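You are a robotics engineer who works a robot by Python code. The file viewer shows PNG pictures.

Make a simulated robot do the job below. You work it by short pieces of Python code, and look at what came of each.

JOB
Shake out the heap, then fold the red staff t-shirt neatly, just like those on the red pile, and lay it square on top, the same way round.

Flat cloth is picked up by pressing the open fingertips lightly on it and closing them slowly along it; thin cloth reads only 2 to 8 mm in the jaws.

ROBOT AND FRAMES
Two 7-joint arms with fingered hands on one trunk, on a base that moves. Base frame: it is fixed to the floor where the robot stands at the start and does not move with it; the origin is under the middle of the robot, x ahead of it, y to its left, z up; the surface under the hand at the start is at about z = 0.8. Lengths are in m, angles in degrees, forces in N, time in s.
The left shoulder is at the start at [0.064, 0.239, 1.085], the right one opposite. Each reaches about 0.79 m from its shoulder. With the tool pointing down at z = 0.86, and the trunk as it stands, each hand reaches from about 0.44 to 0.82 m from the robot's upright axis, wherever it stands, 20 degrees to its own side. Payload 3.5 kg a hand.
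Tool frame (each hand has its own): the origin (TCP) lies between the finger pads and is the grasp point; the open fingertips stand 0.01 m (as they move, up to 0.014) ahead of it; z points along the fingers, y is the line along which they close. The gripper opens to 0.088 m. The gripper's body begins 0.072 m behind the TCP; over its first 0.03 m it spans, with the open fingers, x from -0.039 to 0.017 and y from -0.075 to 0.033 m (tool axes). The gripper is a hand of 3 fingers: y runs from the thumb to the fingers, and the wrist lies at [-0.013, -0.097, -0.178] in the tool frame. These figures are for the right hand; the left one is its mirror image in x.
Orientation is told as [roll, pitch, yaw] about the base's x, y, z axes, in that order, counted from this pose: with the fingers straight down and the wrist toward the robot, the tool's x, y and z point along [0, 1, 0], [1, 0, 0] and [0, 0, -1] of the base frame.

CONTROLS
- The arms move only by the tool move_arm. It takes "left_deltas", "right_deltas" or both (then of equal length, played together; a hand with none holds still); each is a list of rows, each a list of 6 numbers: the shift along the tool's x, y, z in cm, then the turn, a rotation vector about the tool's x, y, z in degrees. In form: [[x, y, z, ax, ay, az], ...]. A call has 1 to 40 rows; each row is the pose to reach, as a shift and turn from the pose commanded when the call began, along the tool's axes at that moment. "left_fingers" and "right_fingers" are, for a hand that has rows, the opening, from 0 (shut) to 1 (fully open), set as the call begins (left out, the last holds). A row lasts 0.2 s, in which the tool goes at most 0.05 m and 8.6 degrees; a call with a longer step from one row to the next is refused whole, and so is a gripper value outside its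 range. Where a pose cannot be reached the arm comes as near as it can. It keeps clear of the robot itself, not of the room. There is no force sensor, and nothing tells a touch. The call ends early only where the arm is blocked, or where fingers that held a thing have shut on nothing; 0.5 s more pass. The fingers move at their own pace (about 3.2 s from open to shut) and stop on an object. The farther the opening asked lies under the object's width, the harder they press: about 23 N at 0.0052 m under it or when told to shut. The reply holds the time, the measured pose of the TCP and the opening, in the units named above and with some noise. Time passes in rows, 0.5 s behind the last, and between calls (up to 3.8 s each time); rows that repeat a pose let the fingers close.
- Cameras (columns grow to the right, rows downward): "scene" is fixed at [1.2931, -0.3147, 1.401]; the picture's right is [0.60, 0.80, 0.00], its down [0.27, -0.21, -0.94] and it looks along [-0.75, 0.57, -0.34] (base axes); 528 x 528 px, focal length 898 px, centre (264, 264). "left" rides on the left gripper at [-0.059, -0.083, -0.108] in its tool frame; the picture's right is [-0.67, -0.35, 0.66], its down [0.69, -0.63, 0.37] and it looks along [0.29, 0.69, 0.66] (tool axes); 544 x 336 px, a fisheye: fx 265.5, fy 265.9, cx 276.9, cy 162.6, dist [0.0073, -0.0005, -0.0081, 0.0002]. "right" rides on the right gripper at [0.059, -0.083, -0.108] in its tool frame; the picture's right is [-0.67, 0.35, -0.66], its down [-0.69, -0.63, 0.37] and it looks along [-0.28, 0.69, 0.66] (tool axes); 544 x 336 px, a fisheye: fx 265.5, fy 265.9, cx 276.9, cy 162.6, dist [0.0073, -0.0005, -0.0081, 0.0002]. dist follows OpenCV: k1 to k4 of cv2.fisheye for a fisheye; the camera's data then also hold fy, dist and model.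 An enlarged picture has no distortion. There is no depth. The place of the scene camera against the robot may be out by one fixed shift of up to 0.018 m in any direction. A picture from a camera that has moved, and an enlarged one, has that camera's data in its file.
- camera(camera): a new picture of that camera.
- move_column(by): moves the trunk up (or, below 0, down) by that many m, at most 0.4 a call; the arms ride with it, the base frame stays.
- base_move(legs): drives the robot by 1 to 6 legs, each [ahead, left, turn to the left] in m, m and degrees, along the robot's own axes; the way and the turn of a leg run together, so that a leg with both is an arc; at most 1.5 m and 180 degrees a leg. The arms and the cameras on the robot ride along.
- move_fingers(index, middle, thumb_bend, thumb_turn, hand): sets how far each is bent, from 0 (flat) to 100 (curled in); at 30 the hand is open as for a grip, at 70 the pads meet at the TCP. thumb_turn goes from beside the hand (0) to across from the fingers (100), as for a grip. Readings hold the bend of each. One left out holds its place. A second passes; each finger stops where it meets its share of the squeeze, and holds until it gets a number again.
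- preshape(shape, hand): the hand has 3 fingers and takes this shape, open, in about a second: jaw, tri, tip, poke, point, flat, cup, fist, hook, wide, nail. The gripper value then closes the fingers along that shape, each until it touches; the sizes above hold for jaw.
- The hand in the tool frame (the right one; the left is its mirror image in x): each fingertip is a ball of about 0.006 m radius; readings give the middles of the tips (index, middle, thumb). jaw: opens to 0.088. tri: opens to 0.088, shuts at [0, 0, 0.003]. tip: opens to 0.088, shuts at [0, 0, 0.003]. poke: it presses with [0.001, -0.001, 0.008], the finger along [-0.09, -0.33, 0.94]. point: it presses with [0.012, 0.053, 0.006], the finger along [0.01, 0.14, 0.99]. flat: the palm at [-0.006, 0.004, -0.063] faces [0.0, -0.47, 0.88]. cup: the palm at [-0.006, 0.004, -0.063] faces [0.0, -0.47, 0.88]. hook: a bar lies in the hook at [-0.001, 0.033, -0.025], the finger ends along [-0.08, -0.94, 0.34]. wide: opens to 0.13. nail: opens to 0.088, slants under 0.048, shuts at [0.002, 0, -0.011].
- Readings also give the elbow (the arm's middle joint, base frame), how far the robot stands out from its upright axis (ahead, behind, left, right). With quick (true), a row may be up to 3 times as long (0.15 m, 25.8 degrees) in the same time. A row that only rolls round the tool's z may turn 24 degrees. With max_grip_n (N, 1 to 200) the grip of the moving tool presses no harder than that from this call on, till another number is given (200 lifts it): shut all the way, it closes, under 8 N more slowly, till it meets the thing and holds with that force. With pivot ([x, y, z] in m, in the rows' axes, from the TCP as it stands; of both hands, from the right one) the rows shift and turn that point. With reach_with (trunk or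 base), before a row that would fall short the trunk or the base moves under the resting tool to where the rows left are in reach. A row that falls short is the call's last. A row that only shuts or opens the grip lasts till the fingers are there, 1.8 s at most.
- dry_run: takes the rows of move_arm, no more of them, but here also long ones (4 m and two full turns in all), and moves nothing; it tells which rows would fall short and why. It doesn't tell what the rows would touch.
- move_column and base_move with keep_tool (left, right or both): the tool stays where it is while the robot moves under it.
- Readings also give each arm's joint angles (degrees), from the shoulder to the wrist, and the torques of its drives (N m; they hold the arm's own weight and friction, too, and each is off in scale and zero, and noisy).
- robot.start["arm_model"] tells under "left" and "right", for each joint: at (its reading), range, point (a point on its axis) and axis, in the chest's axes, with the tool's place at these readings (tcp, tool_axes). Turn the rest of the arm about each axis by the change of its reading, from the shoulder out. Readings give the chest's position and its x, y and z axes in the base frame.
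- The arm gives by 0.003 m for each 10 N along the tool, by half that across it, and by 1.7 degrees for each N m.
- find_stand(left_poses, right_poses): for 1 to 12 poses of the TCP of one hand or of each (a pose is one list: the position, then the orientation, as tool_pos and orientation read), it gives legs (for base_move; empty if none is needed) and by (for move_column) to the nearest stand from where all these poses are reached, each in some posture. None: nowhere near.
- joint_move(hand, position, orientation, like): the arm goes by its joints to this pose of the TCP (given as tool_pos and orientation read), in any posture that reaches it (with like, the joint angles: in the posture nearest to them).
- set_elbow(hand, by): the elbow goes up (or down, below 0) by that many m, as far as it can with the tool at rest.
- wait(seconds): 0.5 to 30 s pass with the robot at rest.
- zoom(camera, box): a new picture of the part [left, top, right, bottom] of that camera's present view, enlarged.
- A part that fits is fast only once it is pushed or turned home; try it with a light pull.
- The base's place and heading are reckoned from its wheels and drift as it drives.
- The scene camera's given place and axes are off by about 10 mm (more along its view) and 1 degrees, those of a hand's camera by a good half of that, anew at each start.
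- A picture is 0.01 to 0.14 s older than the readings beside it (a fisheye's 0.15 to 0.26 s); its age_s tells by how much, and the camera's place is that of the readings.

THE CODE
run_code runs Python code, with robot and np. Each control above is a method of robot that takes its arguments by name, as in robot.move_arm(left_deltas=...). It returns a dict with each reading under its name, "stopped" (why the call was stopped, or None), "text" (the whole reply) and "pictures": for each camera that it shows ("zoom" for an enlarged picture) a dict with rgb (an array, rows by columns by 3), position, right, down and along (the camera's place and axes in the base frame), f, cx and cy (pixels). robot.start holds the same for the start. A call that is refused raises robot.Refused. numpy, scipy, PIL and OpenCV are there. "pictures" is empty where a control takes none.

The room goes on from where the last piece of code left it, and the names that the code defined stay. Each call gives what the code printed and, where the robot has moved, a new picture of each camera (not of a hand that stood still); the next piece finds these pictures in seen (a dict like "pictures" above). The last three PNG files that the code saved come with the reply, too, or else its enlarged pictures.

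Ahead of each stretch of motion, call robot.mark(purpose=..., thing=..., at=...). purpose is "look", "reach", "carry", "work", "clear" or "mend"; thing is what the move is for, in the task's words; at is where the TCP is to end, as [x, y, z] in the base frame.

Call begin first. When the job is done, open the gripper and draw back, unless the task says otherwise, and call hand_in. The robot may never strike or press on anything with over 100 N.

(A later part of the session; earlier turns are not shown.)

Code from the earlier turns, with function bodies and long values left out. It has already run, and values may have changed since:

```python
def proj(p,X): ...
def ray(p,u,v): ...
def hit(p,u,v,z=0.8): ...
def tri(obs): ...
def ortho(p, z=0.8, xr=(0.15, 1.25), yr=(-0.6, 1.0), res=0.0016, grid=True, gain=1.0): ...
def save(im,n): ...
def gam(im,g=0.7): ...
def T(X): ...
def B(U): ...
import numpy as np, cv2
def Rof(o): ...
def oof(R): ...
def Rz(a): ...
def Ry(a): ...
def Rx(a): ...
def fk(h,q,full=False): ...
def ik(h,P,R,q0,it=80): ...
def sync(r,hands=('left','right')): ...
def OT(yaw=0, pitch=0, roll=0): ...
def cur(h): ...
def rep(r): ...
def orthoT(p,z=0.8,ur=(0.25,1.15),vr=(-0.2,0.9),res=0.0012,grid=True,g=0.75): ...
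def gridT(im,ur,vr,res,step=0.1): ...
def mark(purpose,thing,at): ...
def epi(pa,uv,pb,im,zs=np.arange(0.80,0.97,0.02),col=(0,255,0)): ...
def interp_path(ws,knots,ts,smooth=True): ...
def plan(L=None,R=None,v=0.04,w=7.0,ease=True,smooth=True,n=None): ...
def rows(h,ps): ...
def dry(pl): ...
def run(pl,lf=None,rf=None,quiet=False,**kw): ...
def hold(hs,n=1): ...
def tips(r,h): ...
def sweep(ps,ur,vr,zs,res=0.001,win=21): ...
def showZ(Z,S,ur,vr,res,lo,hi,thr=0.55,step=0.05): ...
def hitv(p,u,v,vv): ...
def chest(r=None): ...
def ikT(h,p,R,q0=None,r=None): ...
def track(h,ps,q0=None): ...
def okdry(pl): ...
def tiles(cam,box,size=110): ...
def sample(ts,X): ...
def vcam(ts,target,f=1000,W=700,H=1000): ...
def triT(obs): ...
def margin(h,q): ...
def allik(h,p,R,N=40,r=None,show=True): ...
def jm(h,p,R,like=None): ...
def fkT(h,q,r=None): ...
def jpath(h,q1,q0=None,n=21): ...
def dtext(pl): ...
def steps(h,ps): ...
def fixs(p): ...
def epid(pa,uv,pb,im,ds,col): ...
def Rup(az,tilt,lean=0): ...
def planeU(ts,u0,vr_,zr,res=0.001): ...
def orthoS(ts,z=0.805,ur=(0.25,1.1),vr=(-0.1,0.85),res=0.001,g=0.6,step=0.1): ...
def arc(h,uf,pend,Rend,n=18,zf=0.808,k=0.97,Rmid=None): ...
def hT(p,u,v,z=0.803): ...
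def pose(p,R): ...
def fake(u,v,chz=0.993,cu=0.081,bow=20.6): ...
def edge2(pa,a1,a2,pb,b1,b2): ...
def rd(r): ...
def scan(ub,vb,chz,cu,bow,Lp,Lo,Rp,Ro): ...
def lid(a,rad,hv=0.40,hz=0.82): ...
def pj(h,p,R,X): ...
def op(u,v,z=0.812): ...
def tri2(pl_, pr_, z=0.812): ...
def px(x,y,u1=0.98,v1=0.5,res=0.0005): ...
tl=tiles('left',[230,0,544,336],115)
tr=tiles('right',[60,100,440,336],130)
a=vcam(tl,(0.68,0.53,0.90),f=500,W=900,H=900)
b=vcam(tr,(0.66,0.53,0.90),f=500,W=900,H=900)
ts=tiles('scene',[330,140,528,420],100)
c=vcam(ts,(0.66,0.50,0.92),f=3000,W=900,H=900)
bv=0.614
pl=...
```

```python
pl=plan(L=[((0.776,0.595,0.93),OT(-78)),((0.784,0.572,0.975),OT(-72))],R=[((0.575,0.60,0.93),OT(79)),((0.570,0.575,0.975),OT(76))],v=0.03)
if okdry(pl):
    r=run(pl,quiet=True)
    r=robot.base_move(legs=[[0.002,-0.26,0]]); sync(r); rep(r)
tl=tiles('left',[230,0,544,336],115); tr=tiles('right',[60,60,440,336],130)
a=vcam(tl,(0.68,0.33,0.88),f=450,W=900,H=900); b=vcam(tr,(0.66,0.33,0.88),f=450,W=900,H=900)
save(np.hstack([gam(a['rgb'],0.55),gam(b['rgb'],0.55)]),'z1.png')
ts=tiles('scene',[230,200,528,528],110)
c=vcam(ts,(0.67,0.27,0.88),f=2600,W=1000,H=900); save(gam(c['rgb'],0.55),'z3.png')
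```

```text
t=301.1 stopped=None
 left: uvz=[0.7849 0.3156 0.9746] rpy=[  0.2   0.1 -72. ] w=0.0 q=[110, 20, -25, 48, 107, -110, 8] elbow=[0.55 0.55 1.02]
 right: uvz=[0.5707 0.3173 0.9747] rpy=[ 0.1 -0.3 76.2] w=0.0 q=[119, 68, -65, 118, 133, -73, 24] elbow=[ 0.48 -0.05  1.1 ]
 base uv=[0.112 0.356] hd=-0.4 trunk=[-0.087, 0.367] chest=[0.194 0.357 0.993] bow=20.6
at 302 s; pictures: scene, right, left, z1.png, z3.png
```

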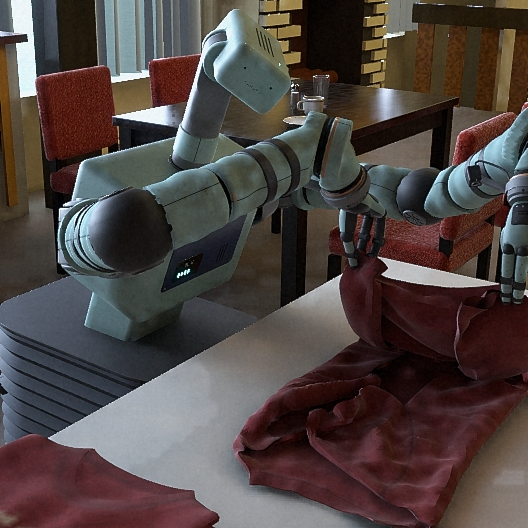

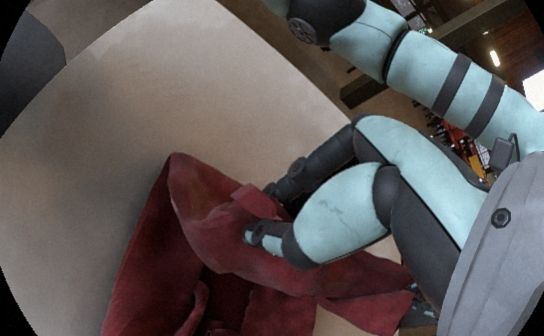

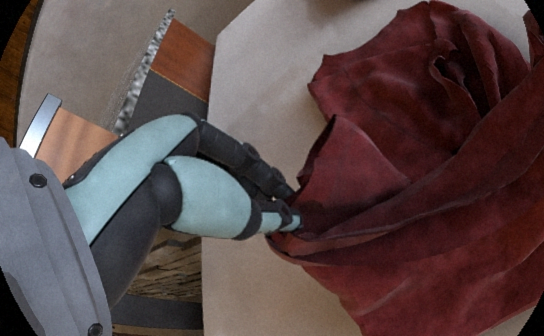

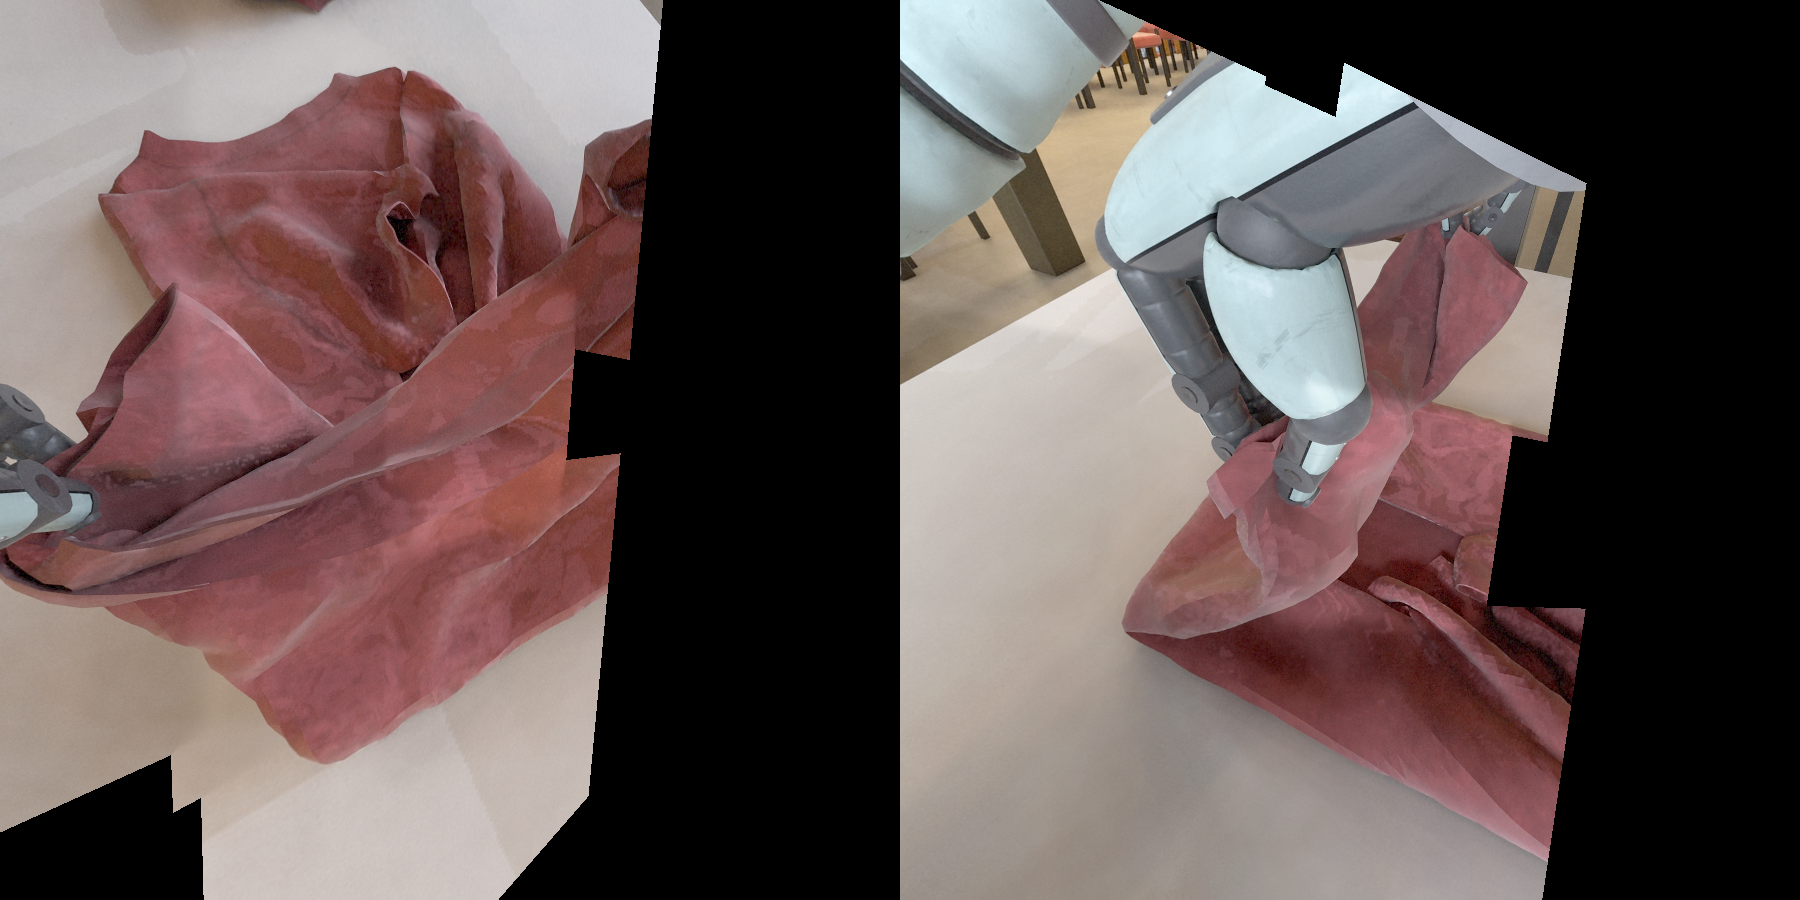

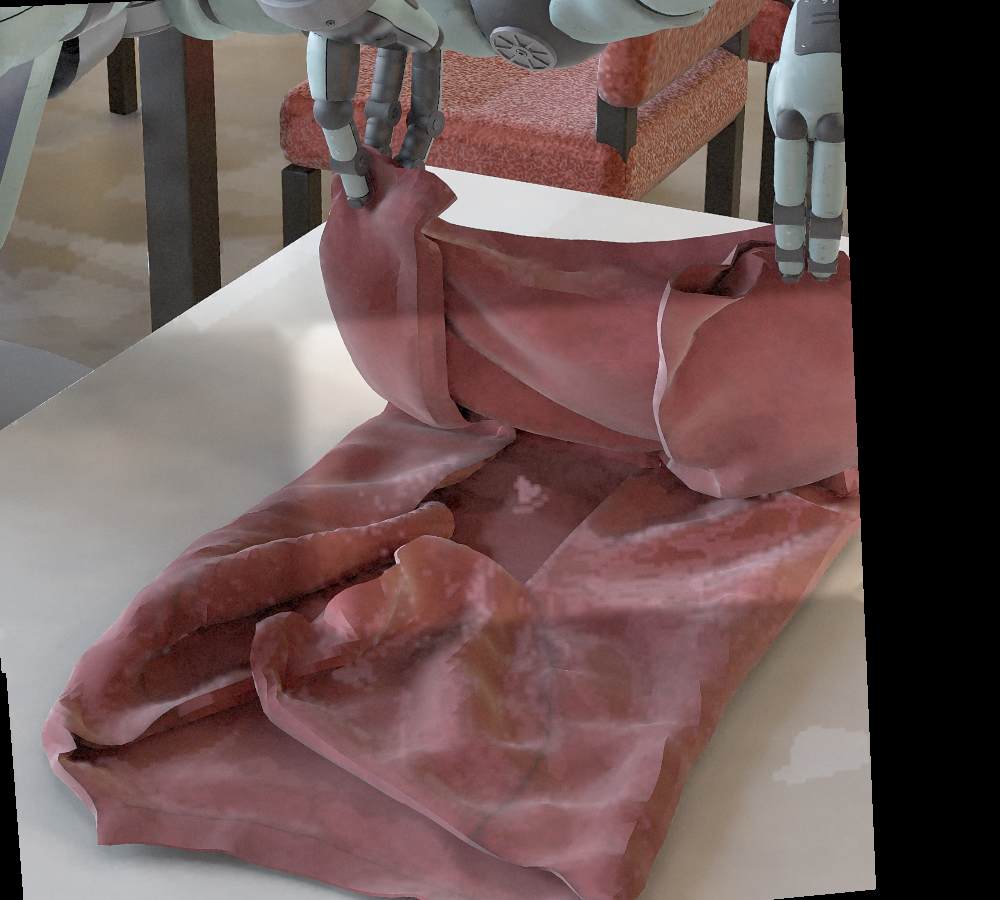

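```python
r=robot.base_move(legs=[[0.004,-0.18,0]]); sync(r); rep(r)
pl=plan(L=[((0.784,0.105,0.91),OT(-70)),((0.781,0.088,0.855),OT(-68))],R=[((0.57,0.10,0.91),OT(74)),((0.572,0.08,0.855),OT(72))],v=0.025)
if okdry(pl): r=run(pl)
tl=tiles('left',[230,0,544,336],115); tr=tiles('right',[60,0,440,336],130)
a=vcam(tl,(0.70,0.10,0.83),f=450,W=900,H=900); b=vcam(tr,(0.64,0.15,0.83),f=450,W=900,H=900)
save(np.hstack([gam(a['rgb'],0.55),gam(b['rgb'],0.55)]),'z1.png')
ts=tiles('scene',[220,280,528,528],105)
c=vcam(ts,(0.68,0.18,0.83),f=2900,W=1100,H=900); save(gam(c['rgb'],0.55),'z3.png')
save(orthoS(ts,0.812,(0.45,0.98),(-0.05,0.5),0.0006,0.6,0.05),'z2.png')
```

```text
t=303.6 stopped=None
 left: uvz=[0.7874 0.1344 0.9745] rpy=[  0.2   0.1 -72.1] w=0.0 q=[110, 20, -25, 48, 106, -110, 8] elbow=[0.56 0.37 1.02]
 right: uvz=[0.5732 0.1363 0.9747] rpy=[ 0.1 -0.3 76.1] w=0.0 q=[119, 68, -65, 118, 133, -73, 24] elbow=[ 0.48 -0.23  1.1 ]
 base uv=[0.116 0.177] hd=-0.4 trunk=[-0.087, 0.367] chest=[0.196 0.177 0.993] bow=20.6
t=306.4 stopped=None
 left: uvz=[0.7812 0.0886 0.8557] rpy=[ -0.    0.1 -67.8] w=0.0 q=[97, 14, -31, 55, 92, -95, 8] elbow=[0.55 0.36 0.94]
 right: uvz=[0.5721 0.0805 0.8548] rpy=[ 0.1  0.1 72.1] w=0.0 q=[100, 78, -68, 130, 113, -60, 19] elbow=[ 0.45 -0.28  1.04]
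 base uv=[0.116 0.177] hd=-0.4 trunk=[-0.087, 0.367] chest=[0.196 0.178 0.993] bow=20.6
at 309 s; pictures: scene, right, left, z1.png, z3.png, z2.png
```

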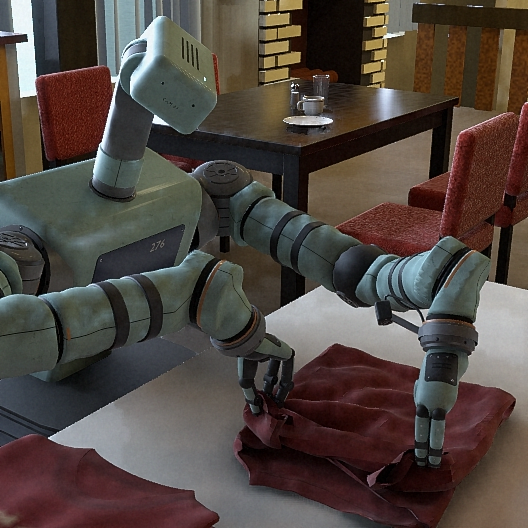

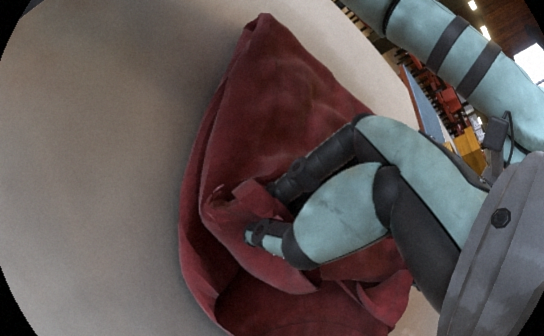

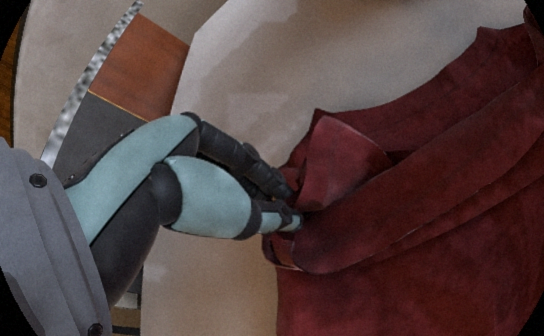

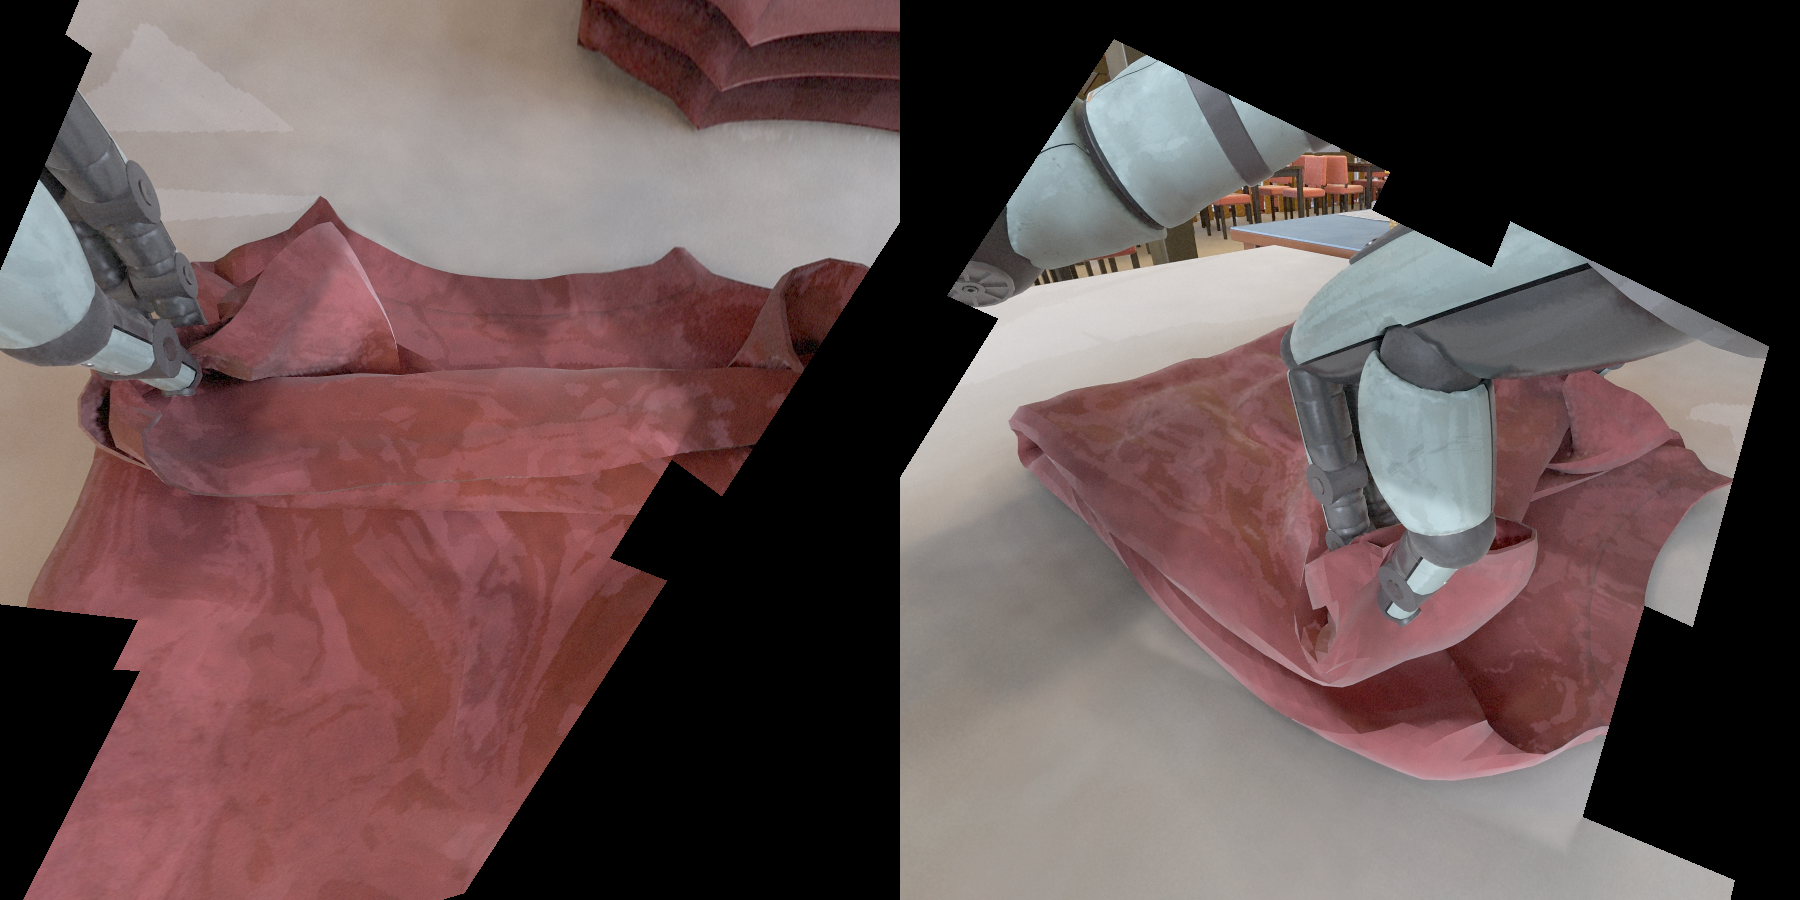

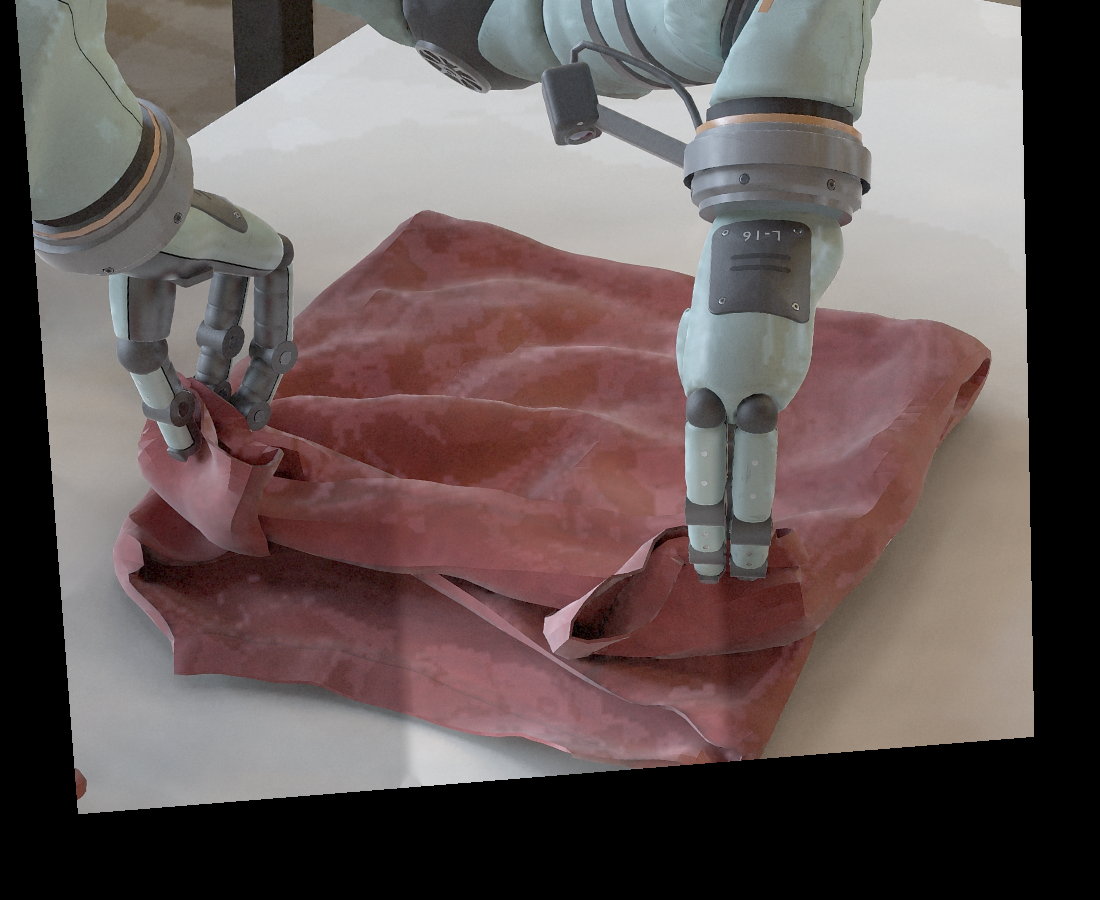

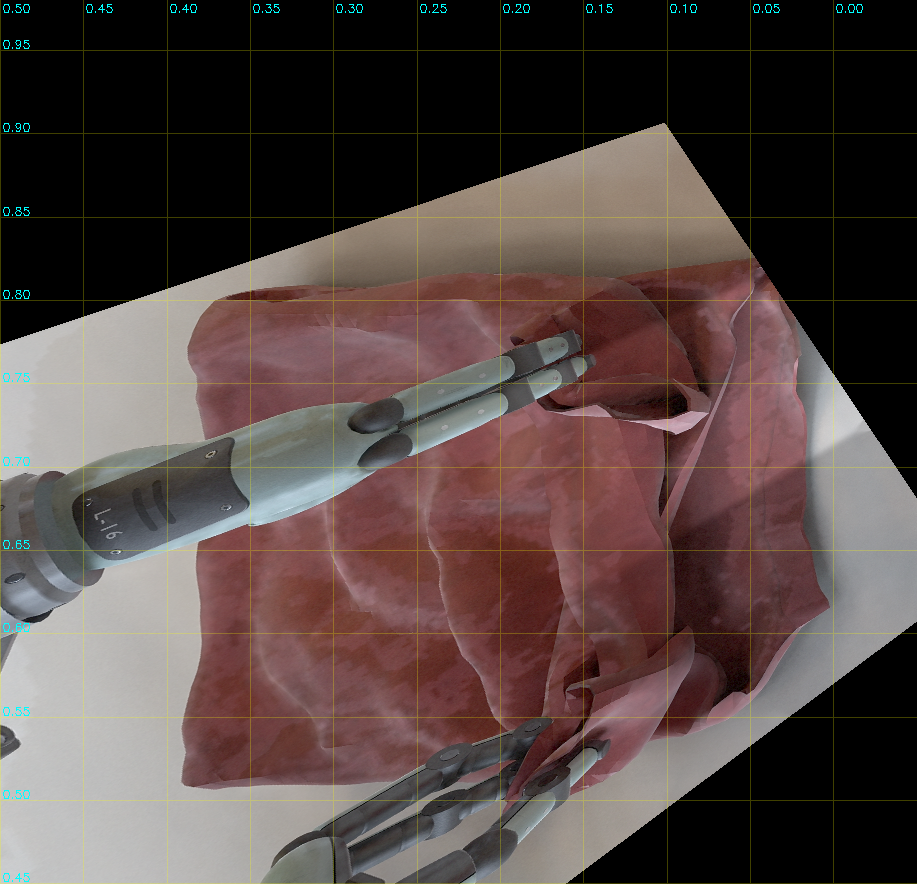

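```python
r=run(plan(L=[((0.781,0.070,0.845),OT(-70))],R=[((0.571,0.062,0.847),OT(74))],n=4),quiet=True)
mark('clear','red staff t-shirt: let go of the hem',(0.68,0.09,0.90))
r=run(hold(('left','right'),6),lf=0.5,rf=0.5,quiet=True)
pl=plan(L=[((0.778,0.075,0.875),OT(-70)),((0.76,0.11,0.91),OT(-72))],R=[((0.574,0.065,0.877),OT(74)),((0.595,0.09,0.91),OT(72))],v=0.02)
if okdry(pl): r=run(pl,lf=0.6,rf=0.6)
tl=tiles('left',[230,0,544,336],115); tr=tiles('right',[60,60,440,336],130)
a=vcam(tl,(0.70,0.10,0.83),f=600,W=900,H=900); b=vcam(tr,(0.64,0.12,0.83),f=600,W=900,H=900)
save(np.hstack([gam(a['rgb'],0.55),gam(b['rgb'],0.55)]),'z1.png')
ts=tiles('scene',[220,280,528,528],105)
c=vcam(ts,(0.68,0.18,0.83),f=2900,W=1100,H=900); save(gam(c['rgb'],0.55),'z3.png')
save(orthoS(tl,0.825,(0.5,0.88),(-0.05,0.35),0.0004,0.6,0.025),'z2.png')
```

```text
t=317.6 stopped=None
 left: uvz=[0.7598 0.1107 0.9099] rpy=[  0.2  -0.1 -71.8] w=0.0518 q=[99, 19, -28, 64, 101, -105, 14] elbow=[0.56 0.38 0.95]
 right: uvz=[0.5947 0.0908 0.9096] rpy=[ 0.1  0.3 72.3] w=0.051 q=[109, 75, -67, 122, 125, -66, 18] elbow=[ 0.46 -0.27  1.07]
 base uv=[0.116 0.177] hd=-0.4 trunk=[-0.087, 0.367] chest=[0.196 0.178 0.992] bow=20.6
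at 318 s; pictures: scene, right, left, z1.png, z3.png, z2.png
```

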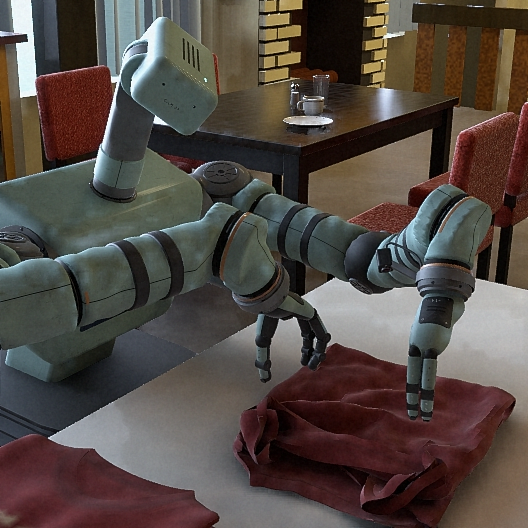

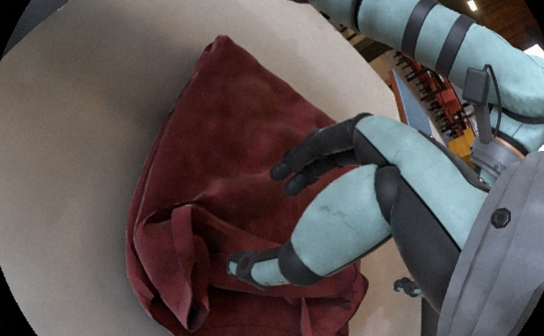

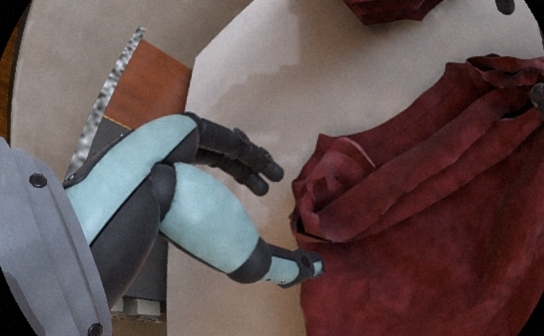

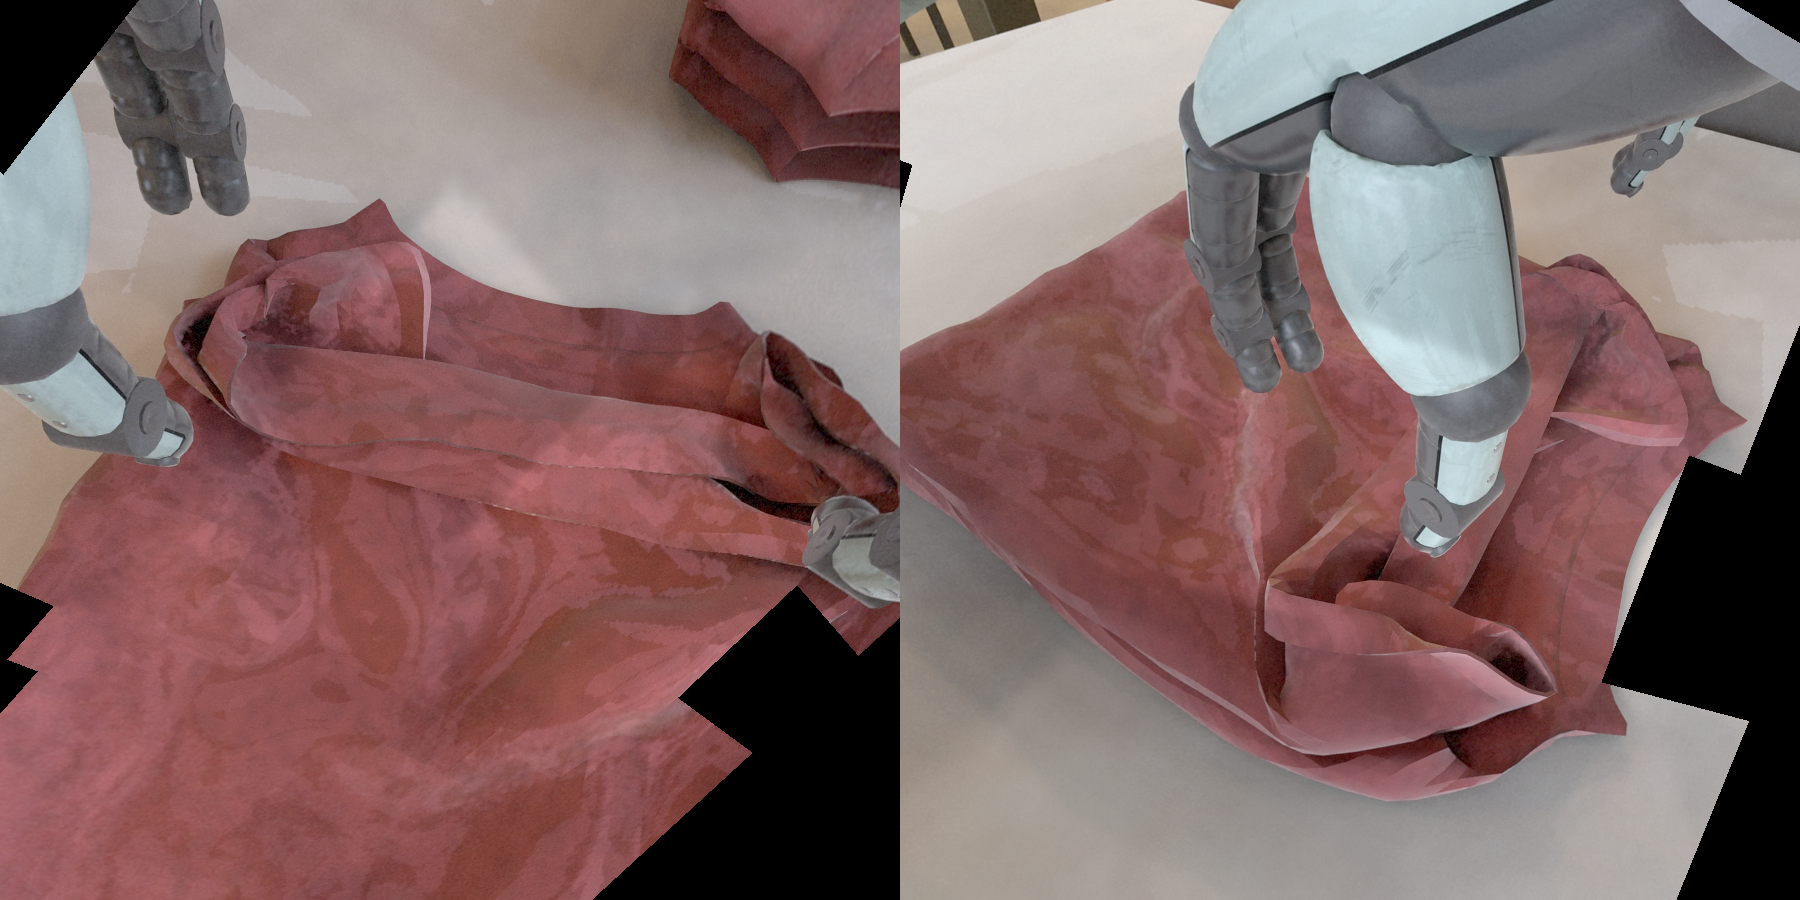

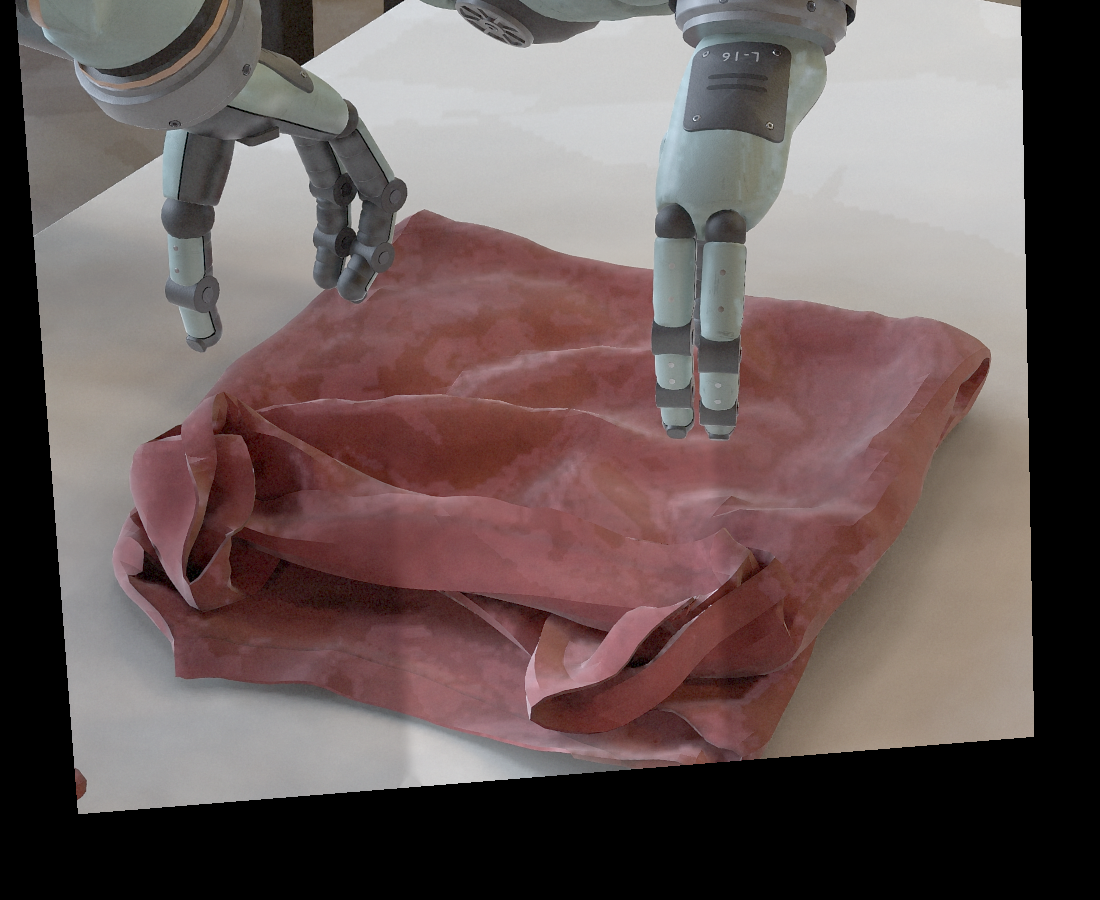

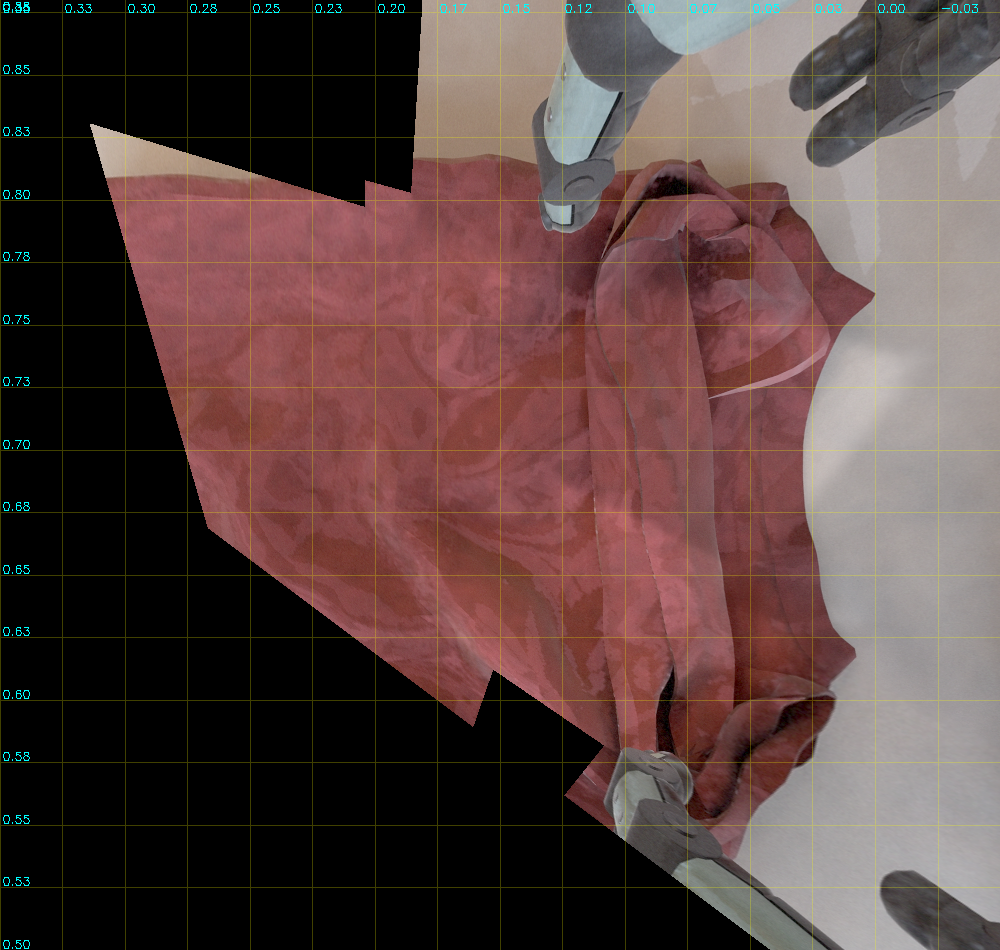

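```python
# near corner of cross fold: right cam b, scene c
bb=vcam(tr,(0.60,0.25,0.82),f=700,W=900,H=900)
save(gam(bb['rgb'],0.55),'z1.png')
print('scene near fold corner',hT(c,420,212,0.825),hT(c,420,212,0.815),'far',hT(c,988,365,0.815))
print('neck near: scene',hT(c,177,677,0.803),'left',hT(a,726,303,0.803),'right',hT(b,1626-900,735,0.803))
print('near flap tip',triT([(c,197,610),(a,768,332),(b,1555-900,692)]))
print('near loop top',triT([(c,222,393),(b,1268-900,583)]))
print('far flap tip',triT([(c,530,712),(a,412,243),(b,1687-900,425)]))
print('far loop',triT([(c,725,530),(a,237,415)]))
```

```text
scene near fold corner [0.5226 0.3629 0.825 ] [0.5122 0.3817 0.815 ] far [0.805  0.3526 0.815 ]
neck near: scene [0.6104 0.012  0.803 ] left [ 0.6116 -0.0101  0.803 ] right [ 0.6111 -0.014   0.803 ]
near flap tip (array([0.6055, 0.0183, 0.8258]), array([0.0094, 0.0034, 0.0073]))
near loop top (array([0.5704, 0.1019, 0.8624]), array([0.0079, 0.0079]))
far flap tip (array([0.746 , 0.0156, 0.8228]), array([0.007, 0.003, 0.005]))
far loop (array([0.7723, 0.1192, 0.8481]), array([0.0081, 0.0081]))
at 318 s; pictures: z1.png
```

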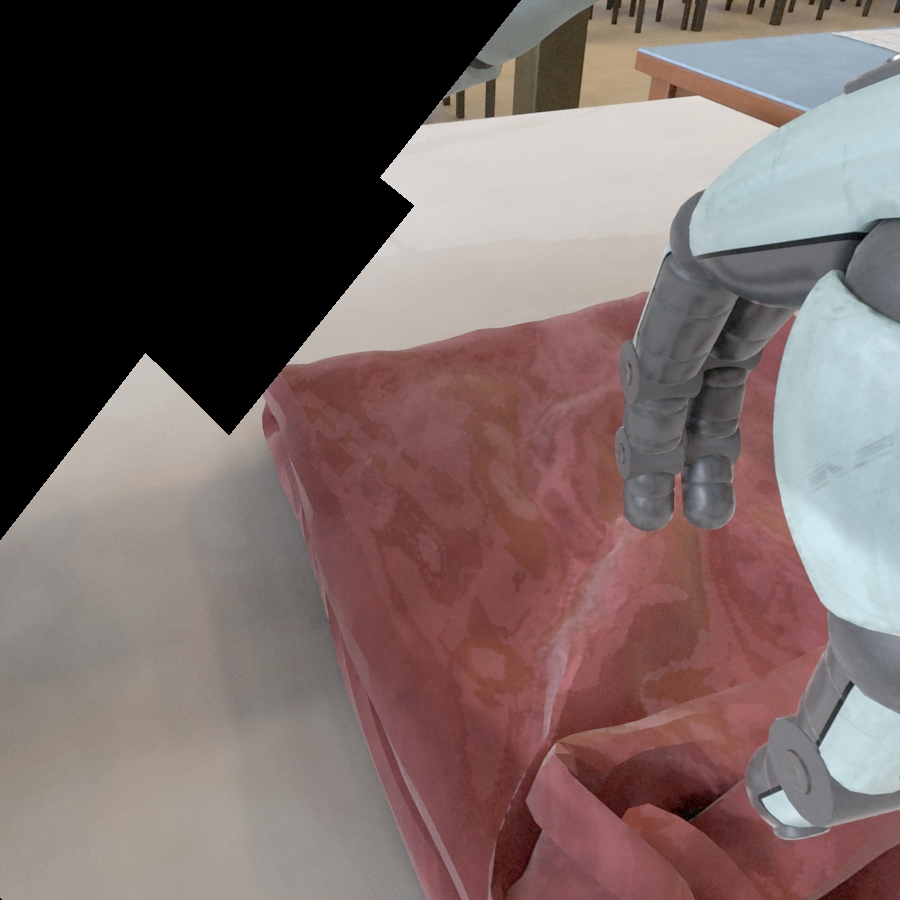

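```python
cf=fixs(c)
print('near fold corner',triT([(cf,420,212),(bb,276,368)]),hT(bb,266,425,0.805))
print('neck near',triT([(cf,177,677),(a,726,303)]),hT(cf,177,677,0.803))
print('far fold',hT(cf,988,365,0.815),hT(cf,965,410,0.802))
print('near loop top',triT([(cf,222,393),(bb,555,740)]))
```

```text
near fold corner (array([0.5383, 0.3107, 0.8445]), array([0.0032, 0.0032])) [0.5287 0.3179 0.805 ]
neck near (array([ 0.6131, -0.0042,  0.8106]), array([0.0009, 0.0009])) [0.6055 0.0053 0.803 ]
far fold [0.7969 0.3463 0.815 ] [0.7944 0.3268 0.802 ]
near loop top (array([0.5674, 0.0983, 0.8643]), array([0.003, 0.003]))
at 318 s; pictures: none, as the robot has not moved
```

```python
mark('work','red staff t-shirt: brush the hem flat toward the shoulders',(0.68,0.02,0.83))
pl=plan(L=[((0.775,0.145,0.875),OT(-72)),((0.78,0.14,0.838),OT(-72)),((0.782,0.075,0.833),OT(-70)),((0.783,0.022,0.826),OT(-64))],
        R=[((0.58,0.135,0.885),OT(74)),((0.576,0.13,0.849),OT(74)),((0.574,0.065,0.842),OT(72)),((0.574,0.012,0.832),OT(68))],v=0.016,smooth=False)
print(len(pl['left']))
if okdry(pl): r=run(pl,lf=0.0,rf=0.0)
tl=tiles('left',[230,0,544,336],115); tr=tiles('right',[60,0,440,336],130)
a=vcam(tl,(0.70,0.07,0.82),f=500,W=900,H=900); b=vcam(tr,(0.64,0.09,0.82),f=500,W=900,H=900)
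save(np.hstack([gam(a['rgb'],0.55),gam(b['rgb'],0.55)]),'z1.png')
ts=tiles('scene',[220,280,528,528],105)
c=vcam(ts,(0.68,0.18,0.83),f=2900,W=1100,H=900); save(gam(c['rgb'],0.55),'z3.png')
```

```text
16
t=321.3 stopped=None
 left: uvz=[0.7836 0.0221 0.8263] rpy=[ -0.1   0.1 -63.8] w=0.0 q=[103, 4, -32, 39, 82, -83, 5] elbow=[0.54 0.3  0.95]
 right: uvz=[0.574  0.0127 0.8321] rpy=[-0.2 -0.2 68.2] w=0.0 q=[92, 90, -67, 132, 115, -54, 7] elbow=[ 0.39 -0.32  1.04]
 base uv=[0.116 0.177] hd=-0.4 trunk=[-0.087, 0.367] chest=[0.196 0.177 0.992] bow=20.6
at 321 s; pictures: scene, right, left, z1.png, z3.png
```

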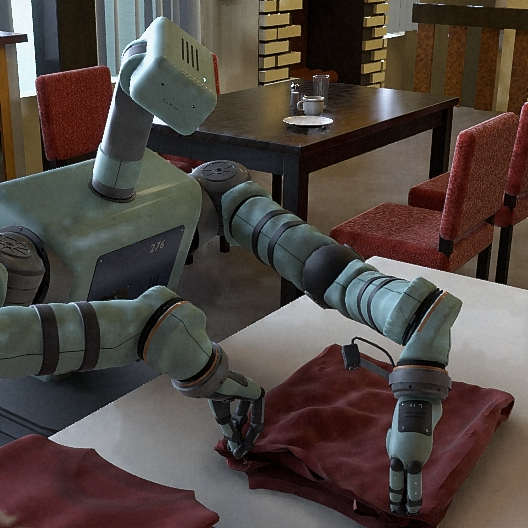

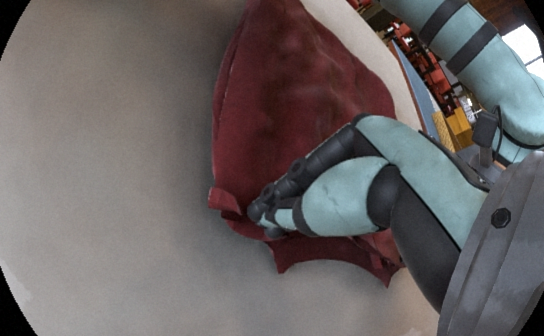

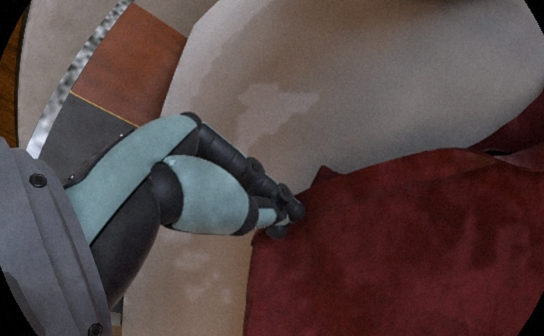

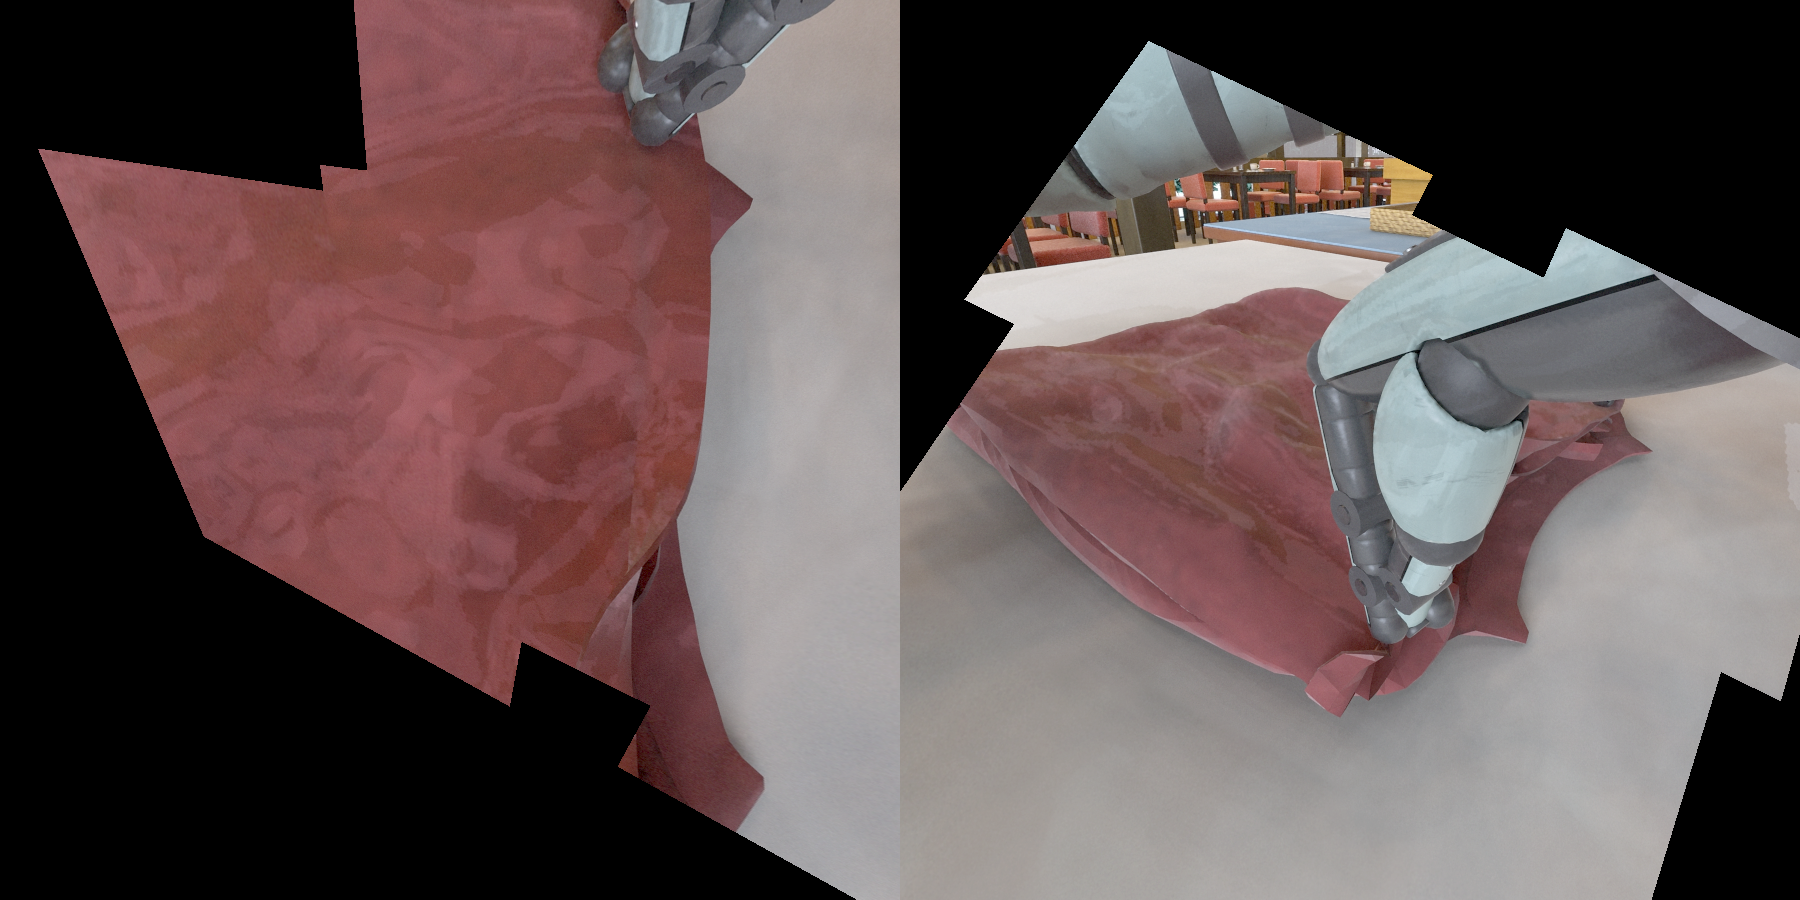

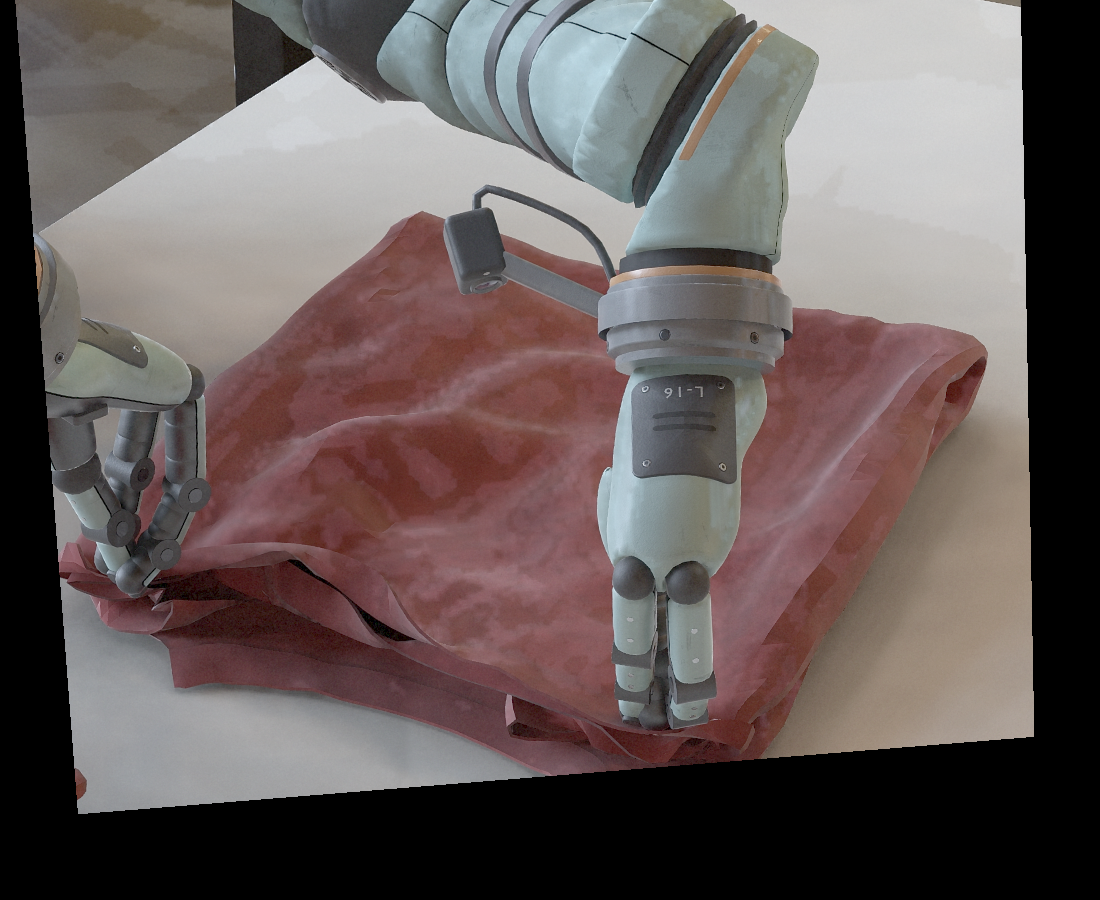

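```python
mark('reach','red staff t-shirt: both top corners, shoulder and hem together',(0.68,0.04,0.90))
pl=plan(L=[((0.783,0.025,0.86),OT(-63)),((0.775,0.06,0.925),OT(-58))],R=[((0.574,0.012,0.865),OT(66)),((0.575,0.02,0.925),OT(55))],v=0.025)
if okdry(pl): r=run(pl,lf=0.75,rf=0.75)
tl=tiles('left',[230,0,544,336],105); tr=tiles('right',[60,60,440,336],115)
a=vcam(tl,(0.74,0.05,0.82),f=700,W=900,H=900); b=vcam(tr,(0.60,0.06,0.82),f=700,W=900,H=900)
save(np.hstack([gam(a['rgb'],0.55),gam(b['rgb'],0.55)]),'z1.png')
ts=tiles('scene',[200,300,528,528],110)
c=fixs(vcam(ts,(0.67,0.14,0.83),f=2900,W=1100,H=800)); save(gam(c['rgb'],0.55),'z3.png')
save(np.hstack([np.array(orthoS(tl,0.815,(0.48,0.88),(-0.08,0.25),0.0004,0.6,0.02)),np.array(orthoS(tr,0.815,(0.48,0.88),(-0.08,0.25),0.0004,0.6,0.02))]),'z2.png')
print(T(tl[0]['position']),T(tr[0]['position']))
```

```text
t=323.0 stopped=None
 left: uvz=[0.7752 0.0608 0.9254] rpy=[  0.1  -0.2 -57.9] w=0.0672 q=[106, 12, -30, 54, 88, -99, 24] elbow=[0.55 0.34 0.98]
 right: uvz=[0.5754 0.0207 0.925 ] rpy=[-0.2  0.  54.9] w=0.0661 q=[108, 92, -65, 132, 122, -66, 31] elbow=[ 0.38 -0.31  1.08]
 base uv=[0.116 0.177] hd=-0.4 trunk=[-0.087, 0.367] chest=[0.196 0.178 0.992] bow=20.7
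[0.68087504 0.09976406 1.0331    ] [ 0.47875591 -0.01329183  1.0332    ]
at 323 s; pictures: scene, right, left, z1.png, z3.png, z2.png
```

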